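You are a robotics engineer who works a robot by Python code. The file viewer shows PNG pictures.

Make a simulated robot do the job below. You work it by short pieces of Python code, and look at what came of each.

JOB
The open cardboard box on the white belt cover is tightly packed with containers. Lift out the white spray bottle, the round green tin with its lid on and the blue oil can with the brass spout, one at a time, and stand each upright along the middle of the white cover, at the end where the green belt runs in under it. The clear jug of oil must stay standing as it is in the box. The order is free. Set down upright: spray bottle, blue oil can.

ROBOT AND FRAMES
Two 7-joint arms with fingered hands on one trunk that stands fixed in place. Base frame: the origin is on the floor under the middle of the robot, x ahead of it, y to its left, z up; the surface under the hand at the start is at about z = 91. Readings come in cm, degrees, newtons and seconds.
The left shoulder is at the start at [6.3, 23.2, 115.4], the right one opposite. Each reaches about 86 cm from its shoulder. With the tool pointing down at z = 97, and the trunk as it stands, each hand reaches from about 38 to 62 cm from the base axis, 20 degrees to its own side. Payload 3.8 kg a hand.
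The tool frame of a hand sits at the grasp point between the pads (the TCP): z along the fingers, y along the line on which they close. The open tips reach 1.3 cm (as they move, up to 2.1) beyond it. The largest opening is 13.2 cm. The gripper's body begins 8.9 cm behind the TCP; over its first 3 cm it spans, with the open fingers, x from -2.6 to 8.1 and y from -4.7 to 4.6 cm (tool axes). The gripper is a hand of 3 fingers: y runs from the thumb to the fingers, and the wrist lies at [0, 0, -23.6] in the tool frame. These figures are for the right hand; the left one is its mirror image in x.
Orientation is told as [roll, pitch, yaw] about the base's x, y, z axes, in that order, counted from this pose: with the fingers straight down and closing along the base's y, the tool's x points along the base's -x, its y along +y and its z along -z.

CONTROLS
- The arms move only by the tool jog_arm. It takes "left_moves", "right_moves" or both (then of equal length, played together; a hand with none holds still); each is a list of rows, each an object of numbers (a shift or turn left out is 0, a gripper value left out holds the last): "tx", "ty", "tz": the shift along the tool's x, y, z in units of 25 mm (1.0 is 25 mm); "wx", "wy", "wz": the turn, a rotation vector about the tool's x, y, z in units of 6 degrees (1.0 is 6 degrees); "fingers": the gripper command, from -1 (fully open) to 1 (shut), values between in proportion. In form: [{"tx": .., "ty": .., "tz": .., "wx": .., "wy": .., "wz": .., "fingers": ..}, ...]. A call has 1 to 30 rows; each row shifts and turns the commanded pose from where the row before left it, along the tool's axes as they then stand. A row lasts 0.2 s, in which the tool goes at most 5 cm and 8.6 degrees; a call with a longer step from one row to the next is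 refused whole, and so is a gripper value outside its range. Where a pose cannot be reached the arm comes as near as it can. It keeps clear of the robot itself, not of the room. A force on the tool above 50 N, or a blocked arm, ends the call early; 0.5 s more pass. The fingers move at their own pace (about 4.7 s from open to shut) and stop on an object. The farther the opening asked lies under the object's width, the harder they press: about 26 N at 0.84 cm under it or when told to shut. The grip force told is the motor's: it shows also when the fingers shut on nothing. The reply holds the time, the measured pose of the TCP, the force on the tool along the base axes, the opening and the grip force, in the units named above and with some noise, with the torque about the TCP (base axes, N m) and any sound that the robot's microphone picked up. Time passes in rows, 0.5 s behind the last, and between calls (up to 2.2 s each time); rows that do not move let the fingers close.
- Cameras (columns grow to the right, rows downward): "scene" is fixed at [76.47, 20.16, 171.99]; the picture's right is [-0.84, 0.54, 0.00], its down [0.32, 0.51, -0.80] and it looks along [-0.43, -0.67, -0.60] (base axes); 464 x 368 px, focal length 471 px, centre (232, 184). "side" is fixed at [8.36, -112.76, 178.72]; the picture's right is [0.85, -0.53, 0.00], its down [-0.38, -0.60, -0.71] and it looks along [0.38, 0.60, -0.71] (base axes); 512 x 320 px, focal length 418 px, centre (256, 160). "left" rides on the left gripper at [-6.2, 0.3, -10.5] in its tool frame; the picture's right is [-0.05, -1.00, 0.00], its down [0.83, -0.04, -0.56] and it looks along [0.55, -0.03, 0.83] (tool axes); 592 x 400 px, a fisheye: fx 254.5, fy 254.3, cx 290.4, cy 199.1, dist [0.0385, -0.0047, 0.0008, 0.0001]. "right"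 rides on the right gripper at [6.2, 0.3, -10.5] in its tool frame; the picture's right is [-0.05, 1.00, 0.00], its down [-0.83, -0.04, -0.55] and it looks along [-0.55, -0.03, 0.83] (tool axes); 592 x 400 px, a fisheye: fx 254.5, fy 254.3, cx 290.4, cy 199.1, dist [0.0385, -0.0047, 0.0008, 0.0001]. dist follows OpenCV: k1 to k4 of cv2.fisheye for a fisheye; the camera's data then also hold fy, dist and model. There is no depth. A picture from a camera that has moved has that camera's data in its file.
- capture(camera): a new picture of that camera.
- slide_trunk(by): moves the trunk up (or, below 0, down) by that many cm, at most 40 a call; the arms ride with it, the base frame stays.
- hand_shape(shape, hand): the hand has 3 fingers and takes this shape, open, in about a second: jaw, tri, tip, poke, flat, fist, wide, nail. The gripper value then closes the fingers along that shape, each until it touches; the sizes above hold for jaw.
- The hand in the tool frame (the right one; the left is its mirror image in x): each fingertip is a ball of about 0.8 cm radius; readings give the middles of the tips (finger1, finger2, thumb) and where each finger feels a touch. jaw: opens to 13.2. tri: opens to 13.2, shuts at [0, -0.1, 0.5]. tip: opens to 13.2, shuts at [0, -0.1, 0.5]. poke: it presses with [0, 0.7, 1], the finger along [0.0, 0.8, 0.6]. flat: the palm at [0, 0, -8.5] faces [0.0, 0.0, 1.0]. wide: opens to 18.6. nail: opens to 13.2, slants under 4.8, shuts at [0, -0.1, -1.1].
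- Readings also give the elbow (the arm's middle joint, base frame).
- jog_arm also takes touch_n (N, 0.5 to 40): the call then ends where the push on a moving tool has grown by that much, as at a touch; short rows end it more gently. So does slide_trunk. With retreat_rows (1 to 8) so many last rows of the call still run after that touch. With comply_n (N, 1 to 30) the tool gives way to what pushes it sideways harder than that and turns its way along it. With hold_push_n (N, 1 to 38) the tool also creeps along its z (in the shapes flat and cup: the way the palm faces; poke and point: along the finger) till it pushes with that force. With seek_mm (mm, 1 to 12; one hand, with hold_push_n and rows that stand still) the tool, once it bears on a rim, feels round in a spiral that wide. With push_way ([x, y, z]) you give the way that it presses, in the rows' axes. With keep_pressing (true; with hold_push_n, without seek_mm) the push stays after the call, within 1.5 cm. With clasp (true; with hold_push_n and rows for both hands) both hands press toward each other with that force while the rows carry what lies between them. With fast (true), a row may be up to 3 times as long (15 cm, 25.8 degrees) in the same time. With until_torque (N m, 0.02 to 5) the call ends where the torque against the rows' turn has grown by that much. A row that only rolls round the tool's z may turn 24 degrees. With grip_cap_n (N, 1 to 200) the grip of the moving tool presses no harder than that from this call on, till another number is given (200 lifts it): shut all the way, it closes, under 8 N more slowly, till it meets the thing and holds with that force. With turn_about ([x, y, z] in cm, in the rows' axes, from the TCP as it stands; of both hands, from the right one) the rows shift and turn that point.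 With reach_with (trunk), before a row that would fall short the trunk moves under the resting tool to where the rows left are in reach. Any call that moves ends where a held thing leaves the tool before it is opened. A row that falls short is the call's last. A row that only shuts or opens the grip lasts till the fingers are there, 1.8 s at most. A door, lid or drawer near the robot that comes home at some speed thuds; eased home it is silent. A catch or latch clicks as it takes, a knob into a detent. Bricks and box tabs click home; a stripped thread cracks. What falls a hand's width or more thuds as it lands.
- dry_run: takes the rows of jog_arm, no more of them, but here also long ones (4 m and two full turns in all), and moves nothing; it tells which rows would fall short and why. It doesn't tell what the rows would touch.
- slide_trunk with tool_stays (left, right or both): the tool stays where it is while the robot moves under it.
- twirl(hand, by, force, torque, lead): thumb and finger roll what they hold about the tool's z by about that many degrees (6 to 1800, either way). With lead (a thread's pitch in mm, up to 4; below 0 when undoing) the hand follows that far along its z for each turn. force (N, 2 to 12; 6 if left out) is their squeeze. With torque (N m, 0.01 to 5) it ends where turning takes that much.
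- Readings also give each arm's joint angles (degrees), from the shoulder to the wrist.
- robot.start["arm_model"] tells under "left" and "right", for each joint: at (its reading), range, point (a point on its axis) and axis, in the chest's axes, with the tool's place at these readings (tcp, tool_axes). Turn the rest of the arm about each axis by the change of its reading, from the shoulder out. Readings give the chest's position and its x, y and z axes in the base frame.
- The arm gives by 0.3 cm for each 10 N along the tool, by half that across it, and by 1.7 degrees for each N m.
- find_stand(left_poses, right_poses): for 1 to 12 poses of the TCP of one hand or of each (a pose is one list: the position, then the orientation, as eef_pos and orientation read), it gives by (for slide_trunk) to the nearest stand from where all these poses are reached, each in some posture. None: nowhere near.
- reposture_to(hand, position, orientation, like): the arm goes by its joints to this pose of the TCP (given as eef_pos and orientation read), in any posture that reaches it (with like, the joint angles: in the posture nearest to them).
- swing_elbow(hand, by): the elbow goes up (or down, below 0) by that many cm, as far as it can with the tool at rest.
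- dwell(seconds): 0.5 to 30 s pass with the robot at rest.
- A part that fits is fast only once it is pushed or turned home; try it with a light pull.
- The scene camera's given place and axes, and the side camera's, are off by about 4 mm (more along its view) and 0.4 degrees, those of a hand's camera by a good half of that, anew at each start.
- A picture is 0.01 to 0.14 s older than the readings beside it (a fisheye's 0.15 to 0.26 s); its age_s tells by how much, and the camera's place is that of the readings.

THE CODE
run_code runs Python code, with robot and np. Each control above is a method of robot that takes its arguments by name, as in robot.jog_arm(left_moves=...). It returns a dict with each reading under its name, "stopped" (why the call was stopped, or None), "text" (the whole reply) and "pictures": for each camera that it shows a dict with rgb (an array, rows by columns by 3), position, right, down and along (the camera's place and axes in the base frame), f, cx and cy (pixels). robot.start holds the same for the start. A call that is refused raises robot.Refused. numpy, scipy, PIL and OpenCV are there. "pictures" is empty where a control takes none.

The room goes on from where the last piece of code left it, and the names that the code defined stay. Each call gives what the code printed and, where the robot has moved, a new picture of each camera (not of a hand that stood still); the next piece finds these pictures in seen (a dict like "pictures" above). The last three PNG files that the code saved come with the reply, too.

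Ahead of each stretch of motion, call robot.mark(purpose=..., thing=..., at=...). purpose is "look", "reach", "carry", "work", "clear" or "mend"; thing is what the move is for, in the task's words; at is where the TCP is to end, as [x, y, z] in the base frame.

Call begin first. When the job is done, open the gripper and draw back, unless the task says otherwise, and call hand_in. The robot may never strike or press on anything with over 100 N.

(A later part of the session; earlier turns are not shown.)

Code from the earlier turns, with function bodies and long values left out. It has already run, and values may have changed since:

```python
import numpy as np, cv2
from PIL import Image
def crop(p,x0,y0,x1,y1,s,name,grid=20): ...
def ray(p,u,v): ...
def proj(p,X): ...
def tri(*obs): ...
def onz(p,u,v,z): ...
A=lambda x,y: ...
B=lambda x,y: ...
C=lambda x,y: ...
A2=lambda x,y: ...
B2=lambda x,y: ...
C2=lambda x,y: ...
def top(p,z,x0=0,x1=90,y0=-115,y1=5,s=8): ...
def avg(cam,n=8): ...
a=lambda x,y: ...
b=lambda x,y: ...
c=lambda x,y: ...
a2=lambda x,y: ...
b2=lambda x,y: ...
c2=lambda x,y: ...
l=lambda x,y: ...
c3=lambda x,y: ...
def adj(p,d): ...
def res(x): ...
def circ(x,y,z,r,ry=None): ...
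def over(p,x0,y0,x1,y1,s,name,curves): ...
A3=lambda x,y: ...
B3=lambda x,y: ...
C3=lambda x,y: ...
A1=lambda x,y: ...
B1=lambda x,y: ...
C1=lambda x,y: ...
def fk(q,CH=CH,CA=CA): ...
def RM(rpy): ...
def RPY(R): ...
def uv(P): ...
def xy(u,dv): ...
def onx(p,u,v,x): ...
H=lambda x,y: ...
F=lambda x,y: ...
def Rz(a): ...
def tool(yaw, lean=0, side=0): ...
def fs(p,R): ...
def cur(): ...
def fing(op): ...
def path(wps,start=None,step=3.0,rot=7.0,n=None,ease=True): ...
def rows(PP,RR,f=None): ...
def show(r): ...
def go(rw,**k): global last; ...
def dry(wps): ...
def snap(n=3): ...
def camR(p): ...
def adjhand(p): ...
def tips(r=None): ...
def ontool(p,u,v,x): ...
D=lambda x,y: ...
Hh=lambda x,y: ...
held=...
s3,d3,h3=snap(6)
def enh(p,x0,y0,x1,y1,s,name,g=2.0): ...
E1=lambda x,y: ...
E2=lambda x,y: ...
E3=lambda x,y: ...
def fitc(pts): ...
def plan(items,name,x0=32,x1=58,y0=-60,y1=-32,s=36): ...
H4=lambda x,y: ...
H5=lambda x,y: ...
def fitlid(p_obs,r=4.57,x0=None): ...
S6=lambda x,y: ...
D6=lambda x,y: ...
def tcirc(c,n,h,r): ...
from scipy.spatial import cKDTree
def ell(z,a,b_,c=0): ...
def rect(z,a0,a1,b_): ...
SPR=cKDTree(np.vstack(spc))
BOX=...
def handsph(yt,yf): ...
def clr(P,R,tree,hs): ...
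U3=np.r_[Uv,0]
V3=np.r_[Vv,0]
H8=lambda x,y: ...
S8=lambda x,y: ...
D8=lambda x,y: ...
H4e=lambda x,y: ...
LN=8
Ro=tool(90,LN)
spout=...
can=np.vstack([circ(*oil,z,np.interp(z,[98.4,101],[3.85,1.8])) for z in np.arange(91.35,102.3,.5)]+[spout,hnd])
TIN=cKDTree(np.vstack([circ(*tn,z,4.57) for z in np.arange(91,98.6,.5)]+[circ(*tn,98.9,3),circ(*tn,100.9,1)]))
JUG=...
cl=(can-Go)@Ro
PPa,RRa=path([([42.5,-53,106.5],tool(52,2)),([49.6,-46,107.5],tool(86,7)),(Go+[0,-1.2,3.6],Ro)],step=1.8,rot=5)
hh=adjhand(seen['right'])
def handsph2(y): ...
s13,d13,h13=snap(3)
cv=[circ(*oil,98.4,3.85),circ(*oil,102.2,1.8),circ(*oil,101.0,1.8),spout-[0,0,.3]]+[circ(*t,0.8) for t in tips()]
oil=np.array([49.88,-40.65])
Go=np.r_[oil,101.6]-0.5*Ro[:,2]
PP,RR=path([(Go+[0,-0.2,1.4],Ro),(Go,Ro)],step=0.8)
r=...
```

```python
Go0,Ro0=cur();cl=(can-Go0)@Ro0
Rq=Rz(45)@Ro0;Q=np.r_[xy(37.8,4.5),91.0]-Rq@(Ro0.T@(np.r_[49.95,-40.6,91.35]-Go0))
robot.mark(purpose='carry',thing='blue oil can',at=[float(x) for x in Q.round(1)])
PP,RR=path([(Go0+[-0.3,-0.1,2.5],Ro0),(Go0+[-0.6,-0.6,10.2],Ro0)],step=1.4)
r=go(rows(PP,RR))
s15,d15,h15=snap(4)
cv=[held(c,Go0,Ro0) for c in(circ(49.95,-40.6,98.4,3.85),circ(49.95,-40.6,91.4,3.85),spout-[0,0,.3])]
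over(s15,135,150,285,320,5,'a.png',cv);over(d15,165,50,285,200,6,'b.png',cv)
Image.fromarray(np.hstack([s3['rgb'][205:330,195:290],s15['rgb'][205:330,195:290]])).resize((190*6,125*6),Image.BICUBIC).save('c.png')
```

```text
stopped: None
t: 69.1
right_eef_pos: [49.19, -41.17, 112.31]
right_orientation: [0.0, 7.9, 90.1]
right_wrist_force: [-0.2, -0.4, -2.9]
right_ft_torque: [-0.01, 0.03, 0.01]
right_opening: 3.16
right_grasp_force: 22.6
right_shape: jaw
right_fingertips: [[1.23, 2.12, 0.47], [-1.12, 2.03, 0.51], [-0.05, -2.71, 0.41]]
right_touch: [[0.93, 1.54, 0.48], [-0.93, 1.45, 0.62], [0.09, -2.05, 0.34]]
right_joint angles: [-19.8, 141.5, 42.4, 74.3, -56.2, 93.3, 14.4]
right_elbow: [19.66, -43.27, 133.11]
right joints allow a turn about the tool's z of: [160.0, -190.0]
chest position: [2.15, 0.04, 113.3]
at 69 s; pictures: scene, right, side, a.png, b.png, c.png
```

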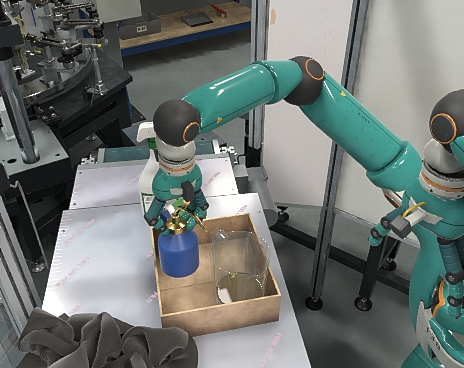

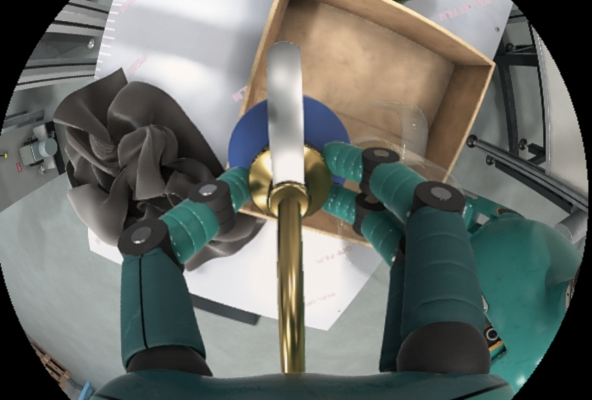

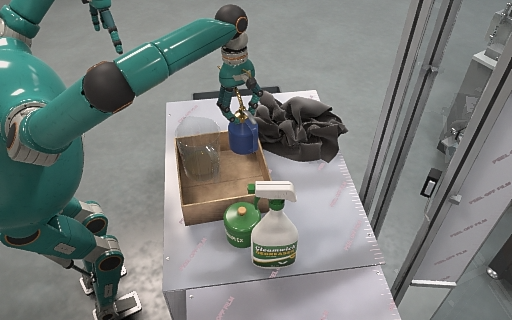

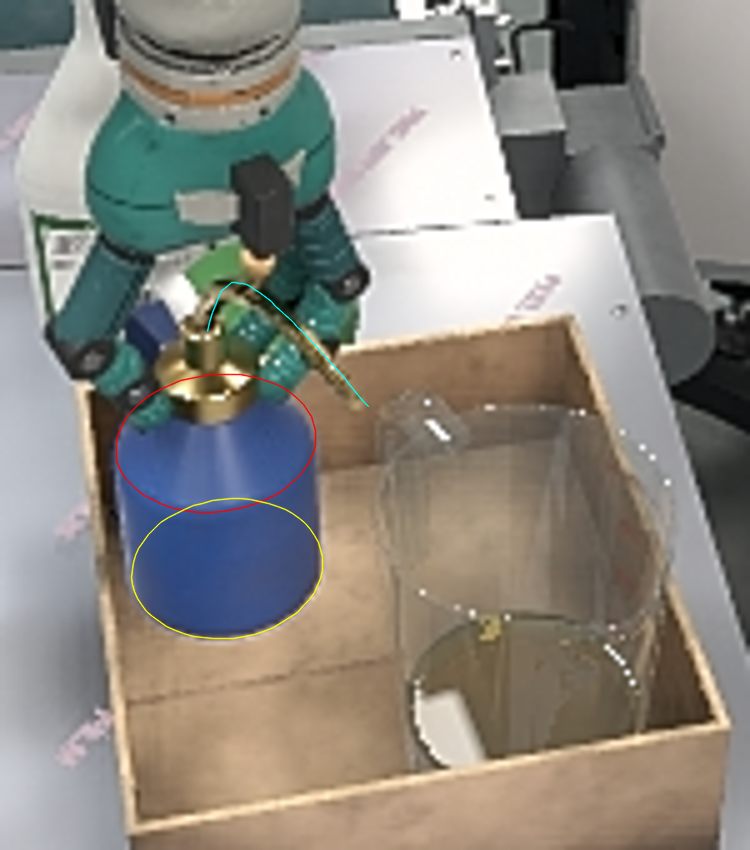

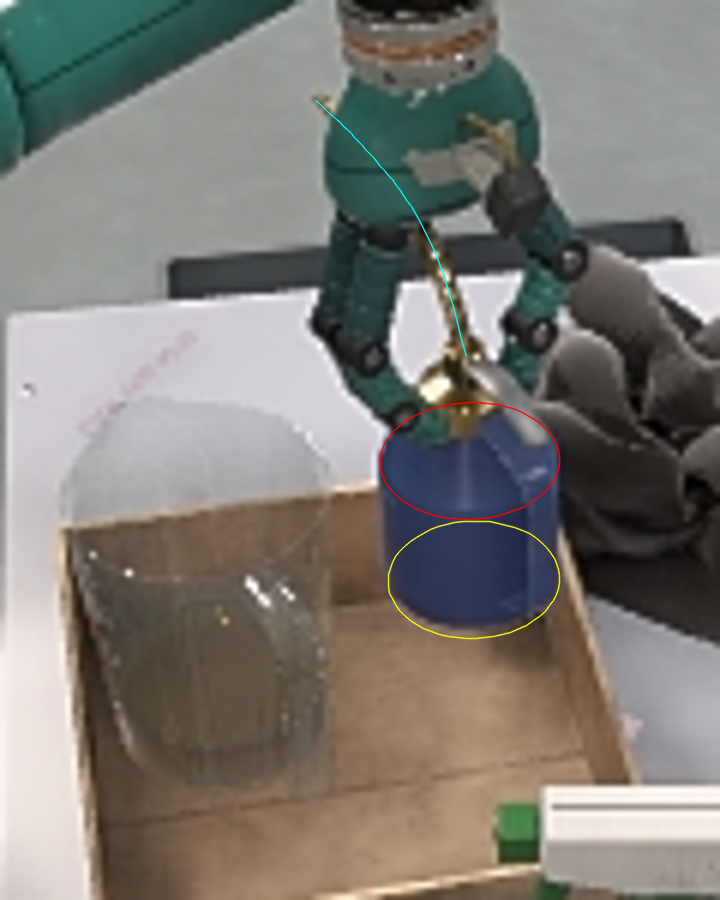

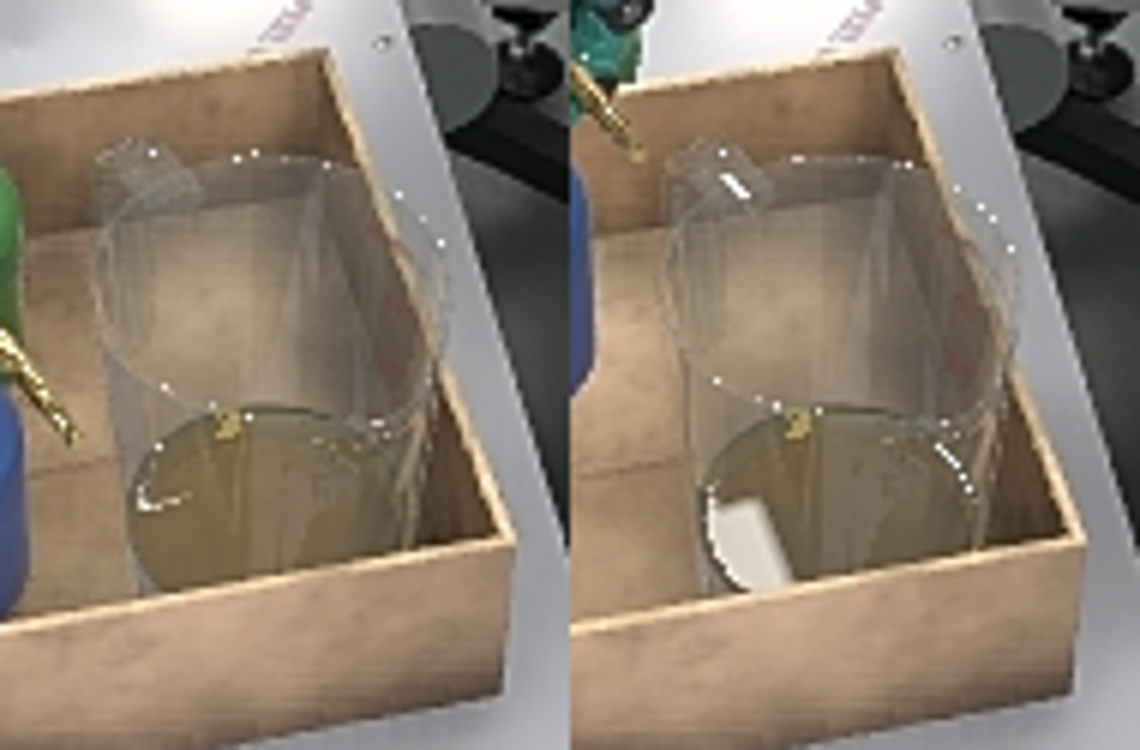

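```python
PP,RR=path([([49.2,-54,112.3],Rz(30)@Ro0),(Q-1.8*U3+0.6*V3+[0,0,9.8],Rq),(Q-0.3*U3+0.4*V3+[0,0,6.5],Rq),(Q+[0,0,1.2],Rq)],step=1.6,rot=4)
c1=[float(min(T_.query(p+cl@R_.T)[0].min() for p,R_ in zip(PP,RR)).round(2)) for T_ in(SPR,TIN,BOX,JUG)];c2_=min(clr(p,R_,SPR,handsph2(2.3)) for p,R_ in zip(PP,RR))
rw=rows(PP,RR);t=robot.dry_run(right_moves=rw)['text'];print(len(rw),Q,c1,c2_,t)
if t.startswith('every') and min(c1)>1.2 and c2_>1.2:
    r=go(rw)
    s16,d16,h16=snap(2);crop(s16,100,90,220,250,6,'a.png');crop(d16,210,110,330,275,6,'b.png')
```

```text
25 [ 48.00588666 -63.28740369 101.81      ] [2.66, 2.59, 2.05, 2.39] 1.86 every row is in reach
right fingertips at the last pose, as now bent (base frame): [[47.5, -65.7, 102.8], [45.9, -64.0, 102.4], [50.0, -61.5, 102.7]]
stopped: None
t: 74.4
right_eef_pos: [48.05, -63.23, 102.94]
right_orientation: [0.1, 8.0, 135.0]
right_wrist_force: [-0.2, -1.0, -2.8]
right_ft_torque: [0.02, 0.03, 0.01]
right_opening: 3.16
right_grasp_force: 22.1
right_shape: jaw
right_fingertips: [[1.23, 2.12, 0.47], [-1.12, 2.03, 0.51], [-0.05, -2.71, 0.41]]
right_touch: [[0.9, 1.65, 0.53], [-0.89, 1.51, 0.58], [0.05, -2.11, 0.41]]
right_joint angles: [-38.1, 127.3, 41.8, 54.1, -59.6, 80.7, -61.7]
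right_elbow: [17.87, -49.85, 126.03]
right joints allow a turn about the tool's z of: [240.0, -110.0]
chest position: [2.13, 0.0, 112.94]
at 74 s; pictures: scene, right, side, a.png, b.png
```

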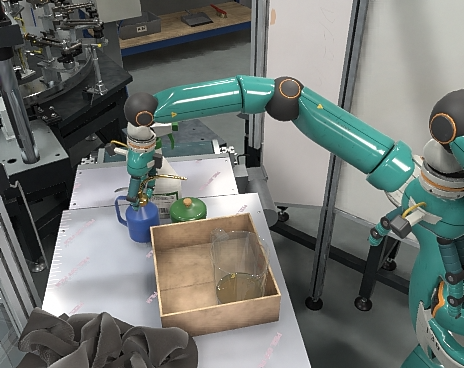

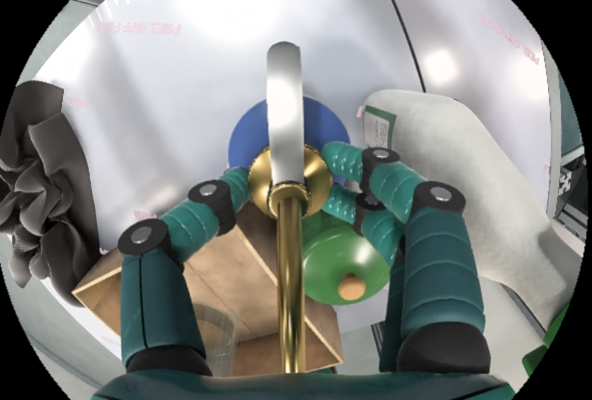

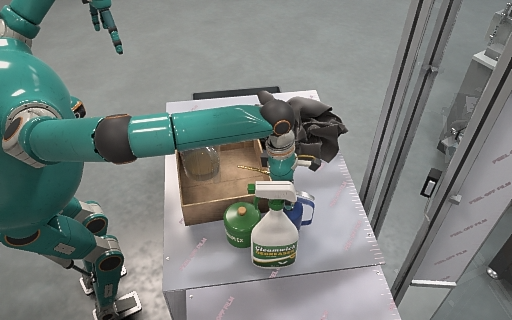

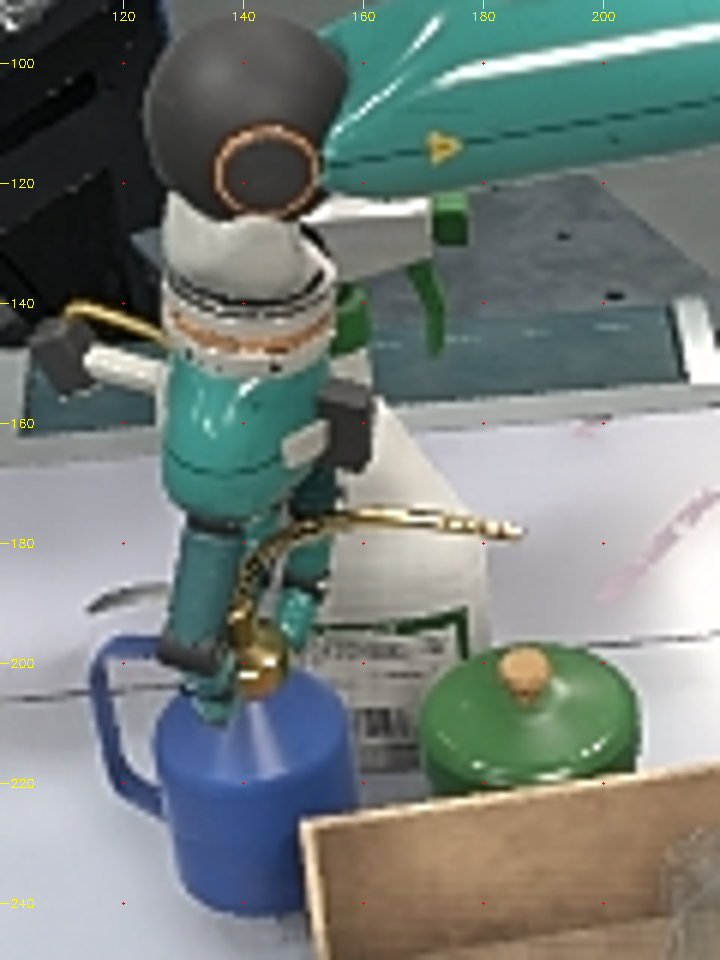

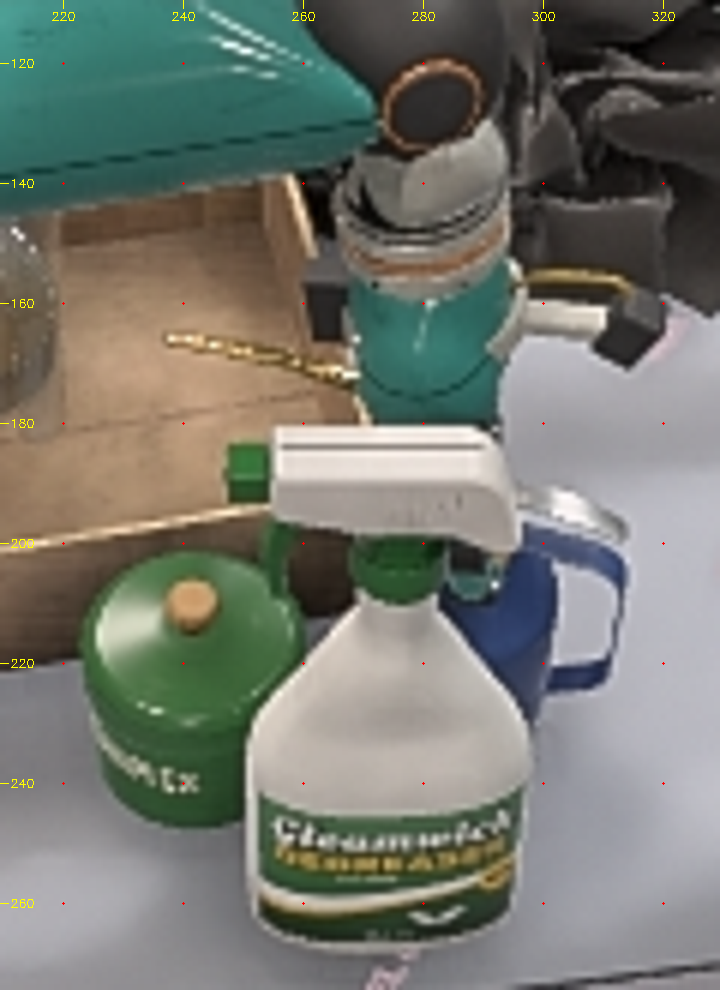

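```python
P,R=cur()
zs=[P[2],102.5,102.15,101.95,101.8,101.68,101.56,101.44,101.32,101.2]
r=go(rows(np.array([[P[0],P[1],z] for z in zs]),[R]*len(zs)),touch_n=3.5)
if r['stopped']:
    P,R=cur();Pq,Rq1=P,R;End=P+[-9,11,19]
    robot.mark(purpose='clear',thing='blue oil can',at=[float(x) for x in End.round(1)])
    r=go([{'fingers':fing(4.8)}])
    CAN2=cKDTree(Pq+cl@Rq1.T);P,R=cur()
    PP,RR=path([(P+[-0.4,0.4,3.5],R),(P+[-3.3,3.5,11.5],R),(End,R)],step=1.8)
    print([float(clr(p,R_,CAN2,handsph2(3.2))) for p,R_ in zip(PP,RR)],min(clr(p,R_,SPR,handsph2(3.2)) for p,R_ in zip(PP,RR)),robot.dry_run(right_moves=rows(PP,RR))['text'])
```

```text
stopped: stopped in row 9 (right hand): the force on the tool changed by as much as was asked; the commanded pose now lies on the row's line, as far along as the tool got
t: 76.8
right_eef_pos: [48.14, -63.38, 101.75]
right_orientation: [0.2, 8.0, 135.0]
right_wrist_force: [0.7, 0.5, -1.9]
right_ft_torque: [-0.06, 0.02, 0.01]
right_opening: 3.17
right_grasp_force: 22.3
right_shape: jaw
right_fingertips: [[1.23, 2.12, 0.47], [-1.12, 2.03, 0.51], [-0.05, -2.71, 0.41]]
right_touch: [[0.92, 1.61, 0.48], [-0.99, 1.46, 0.59], [0.18, -2.19, 0.37]]
right_joint angles: [-39.2, 127.0, 41.2, 55.5, -59.2, 78.6, -61.3]
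right_elbow: [17.92, -50.12, 125.64]
right joints allow a turn about the tool's z of: [240.0, -110.0]
chest position: [2.12, 0.02, 112.94]
stopped in row 9 (right hand): the force on the tool changed by as much as was asked; the commanded pose now lies on the row's line, as far along as the tool got
stopped: None
t: 78.1
right_eef_pos: [48.14, -63.38, 101.74]
right_orientation: [0.1, 8.1, 135.0]
right_wrist_force: [-0.6, 0.0, -0.4]
right_mean force: [-0.1, -0.06, -0.11]
right_ft_torque: [0.0, 0.01, -0.01]
right_opening: 4.82
right_grasp_force: 0.0
right_shape: jaw
right_fingertips: [[1.14, 3.25, 0.41], [-1.11, 3.22, 0.62], [0.01, -3.38, 0.47]]
right_joint angles: [-39.3, 127.0, 41.2, 55.4, -59.1, 78.5, -61.3]
right_elbow: [17.92, -50.12, 125.64]
right joints allow a turn about the tool's z of: [240.0, -110.0]
chest position: [2.1, 0.03, 112.94]
[0.64, 0.65, 0.94, 1.69, 1.99, 2.42, 2.43, 2.39, 2.64, 3.14, 3.83, 4.58, 5.41, 6.24, 7.13, 8.02, 8.86, 9.58, 10.03, 10.2] 1.14 every row is in reach
right fingertips at the last pose, as now bent (base frame): [[37.7, -55.5, 120.4], [36.0, -53.9, 119.9], [41.5, -50.0, 120.3]]
at 78 s; pictures: scene, right, side
```

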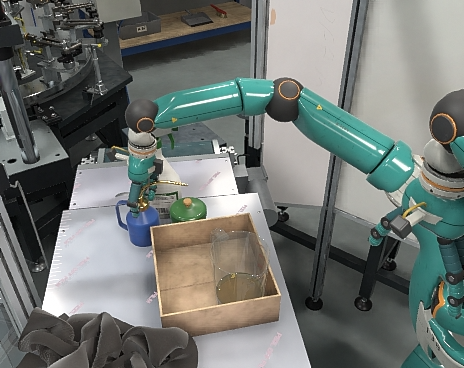

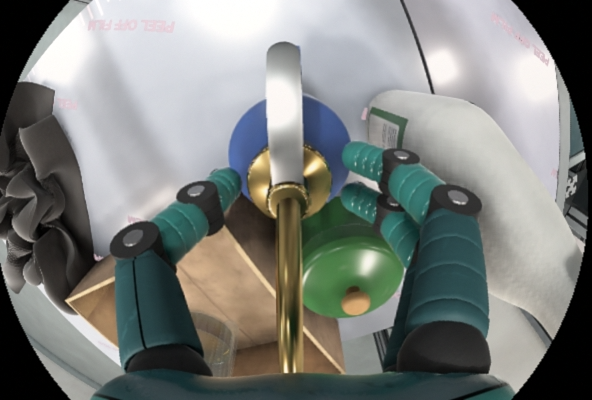

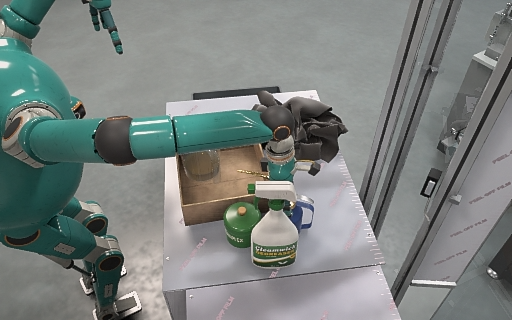

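```python
End=P+[-9,18,21]
robot.mark(purpose='clear',thing='blue oil can',at=[float(x) for x in End.round(1)])
PP,RR=path([(P+[-0.2,0.6,3.5],R),(P+[-2.8,4.0,11.5],R),(End,R)],step=1.8)
rw=rows(PP,RR)
for i in range(len(rw)):
    if PP[i][2]>116:rw[i]['fingers']=-1.0
rw+=[{'fingers':-1.0}]
t=robot.dry_run(right_moves=rw)['text'];print(len(rw),[float(clr(p,R_,CAN2,handsph2(3.2))) for p,R_ in zip(PP[:12],RR)],t)
if t.startswith('every'):
    r=go(rw)
    s17,d17,h17=snap(5);crop(s17,100,110,300,345,4,'a.png');crop(d17,165,105,335,285,6,'b.png');crop(h17,130,30,490,340,3,'c.png')
```

```text
24 [0.64, 0.67, 0.89, 1.43, 1.59, 2.2, 2.0, 1.88, 2.09, 2.59, 3.26, 3.96] every row is in reach
right fingertips at the last pose, as now bent (base frame): [[37.7, -48.5, 122.4], [36.0, -46.9, 121.9], [41.5, -43.0, 122.3]]
stopped: None
t: 83.4
right_eef_pos: [38.92, -45.34, 122.64]
right_orientation: [0.1, 8.1, 135.0]
right_wrist_force: [0.1, -0.2, 0.6]
right_ft_torque: [-0.01, 0.0, -0.01]
right_opening: 13.14
right_grasp_force: 0.1
right_shape: jaw
right_fingertips: [[1.2, 7.31, 0.54], [-1.15, 7.45, 0.44], [0.02, -7.5, 0.33]]
right_joint angles: [1.8, 123.2, 50.9, 82.8, -66.4, 115.6, -27.1]
right_elbow: [12.14, -49.81, 130.41]
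right joints allow a turn about the tool's z of: [200.0, -140.0]
chest position: [2.1, 0.03, 112.94]
at 83 s; pictures: scene, right, side, a.png, b.png, c.png
```

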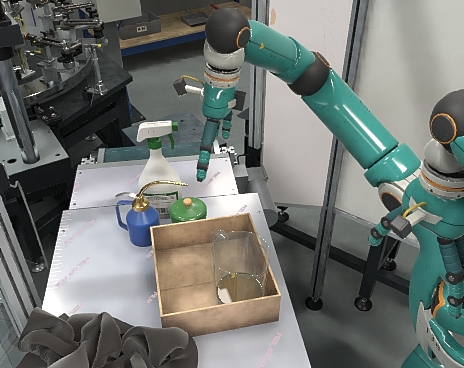

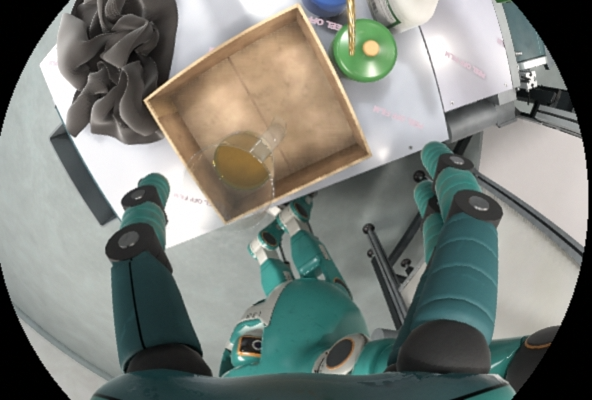

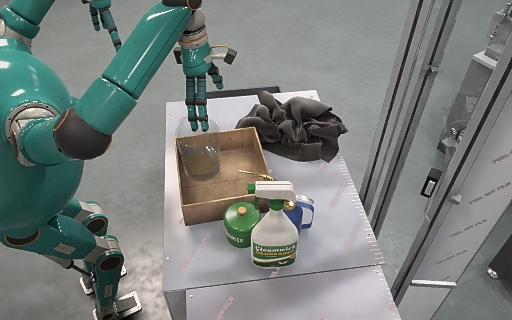

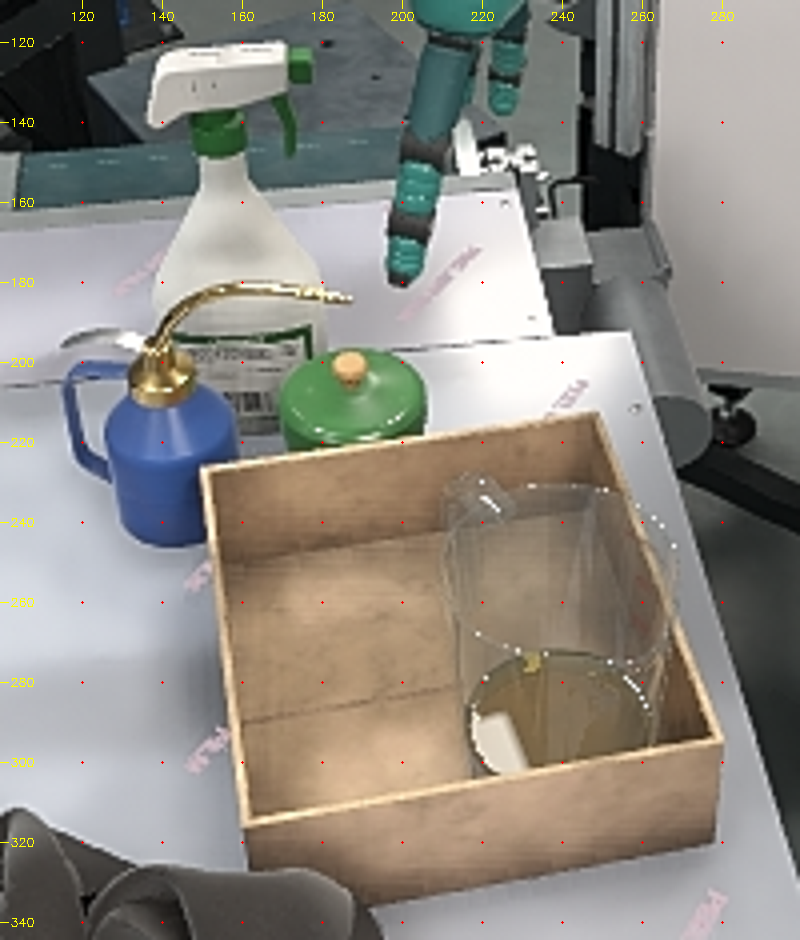

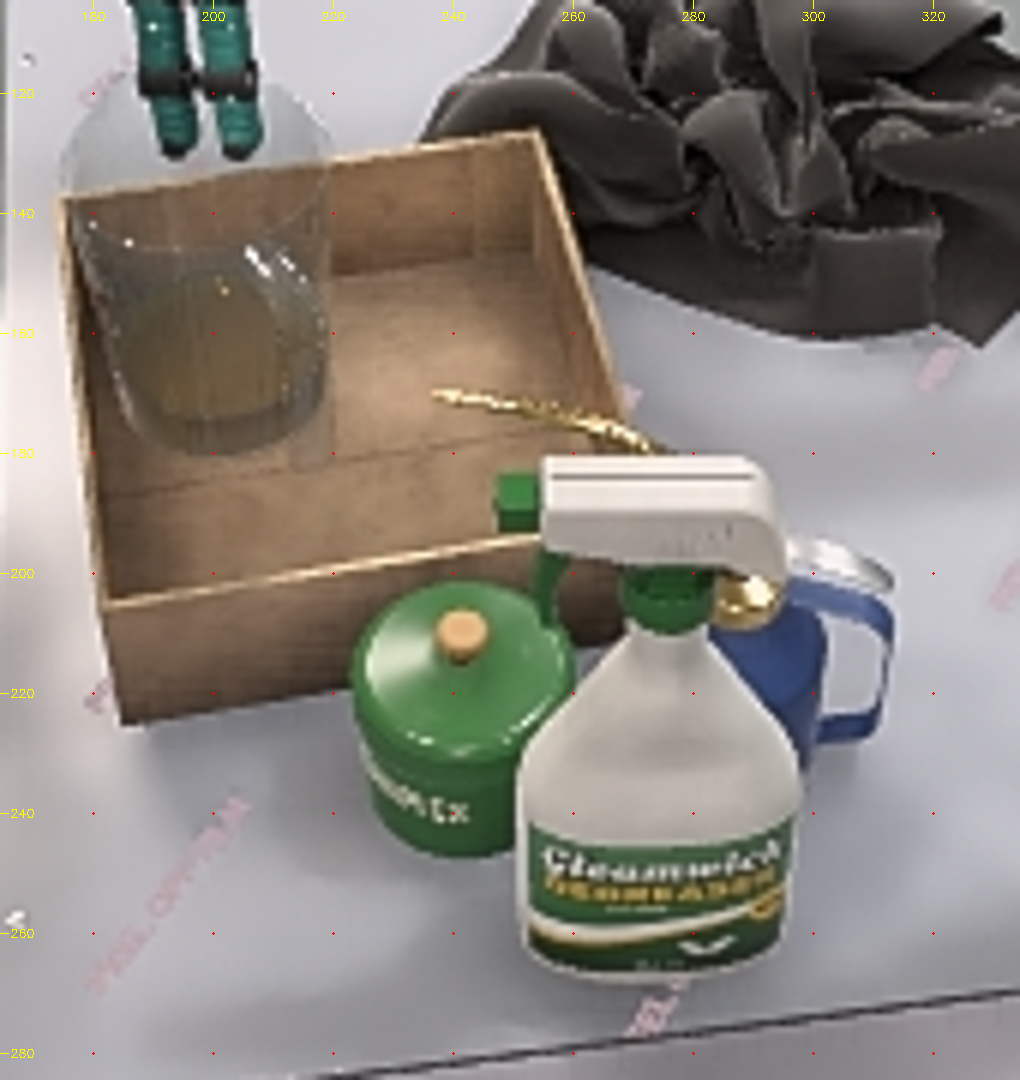

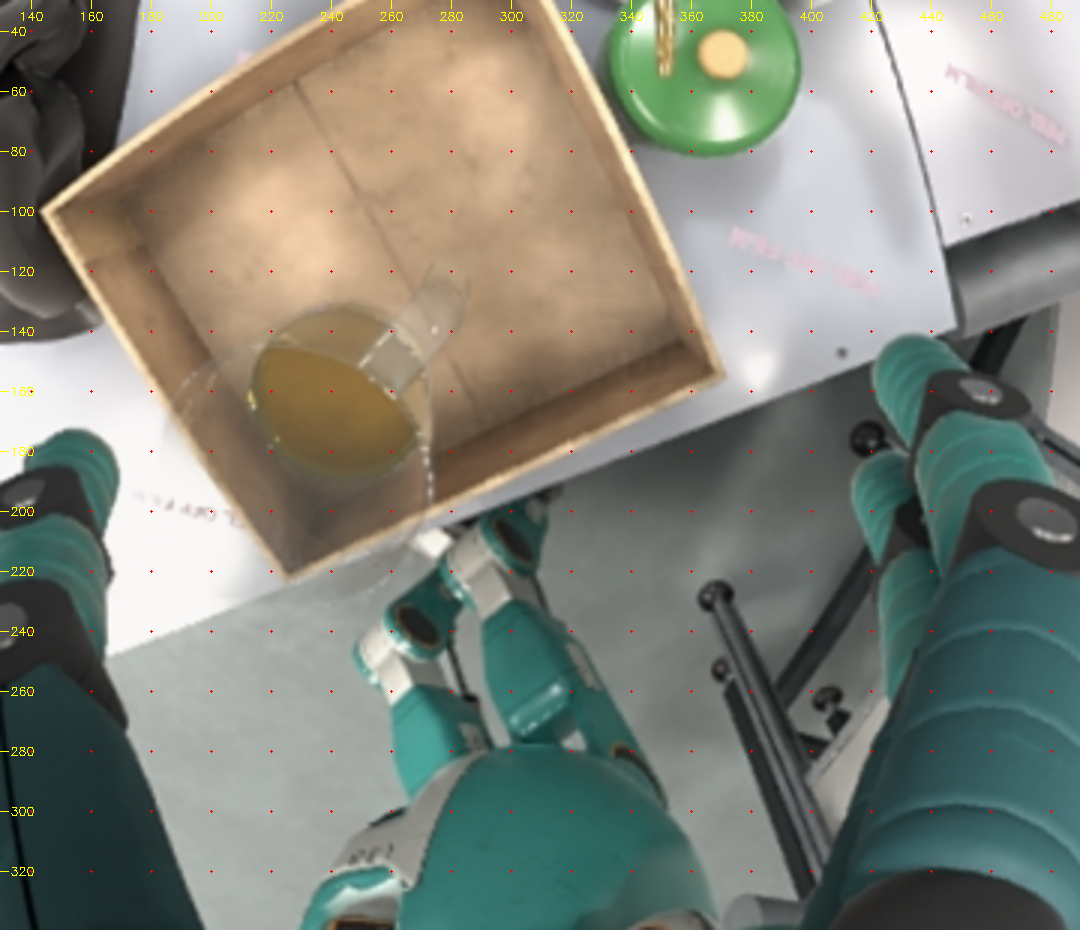

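```python
Sx=lambda x,y:(s17,100+x/4-.5,110+y/4-.5);Dx=lambda x,y:(d17,165+x/6-.5,105+y/6-.5);Hx=lambda x,y:(h17,130+x/3-.5,30+y/3-.5)
for nme,o in[('knob',(Sx(349,367),Dx(462,634),Hx(723,54))),('oil cap',(Sx(161,372),Dx(745,595))),('spray collar',(Sx(219,135),Dx(669,595))),('box corner',(Sx(597,413),Dx(102,605),Hx(724,376)))]:
    X,e=tri(*o);print(nme,X,e,uv(X))
```

```text
knob [ 38.03 -59.23 100.51] [0.12, 0.12, 0.13] [38.22 -6.41]
oil cap [ 48.13 -63.89 101.2 ] [0.02, 0.02] [38.3   4.71]
spray collar [ 40.47 -69.45 112.13] [0.11, 0.11] [4.652e+01 4.000e-02]
box corner [ 26.97 -49.19  99.05] [0.11, 0.13, 0.19] [ 33.65 -20.63]
at 83 s; pictures: none, as the robot has not moved
```

Request:
hand_in()

```text
Handed in.
```

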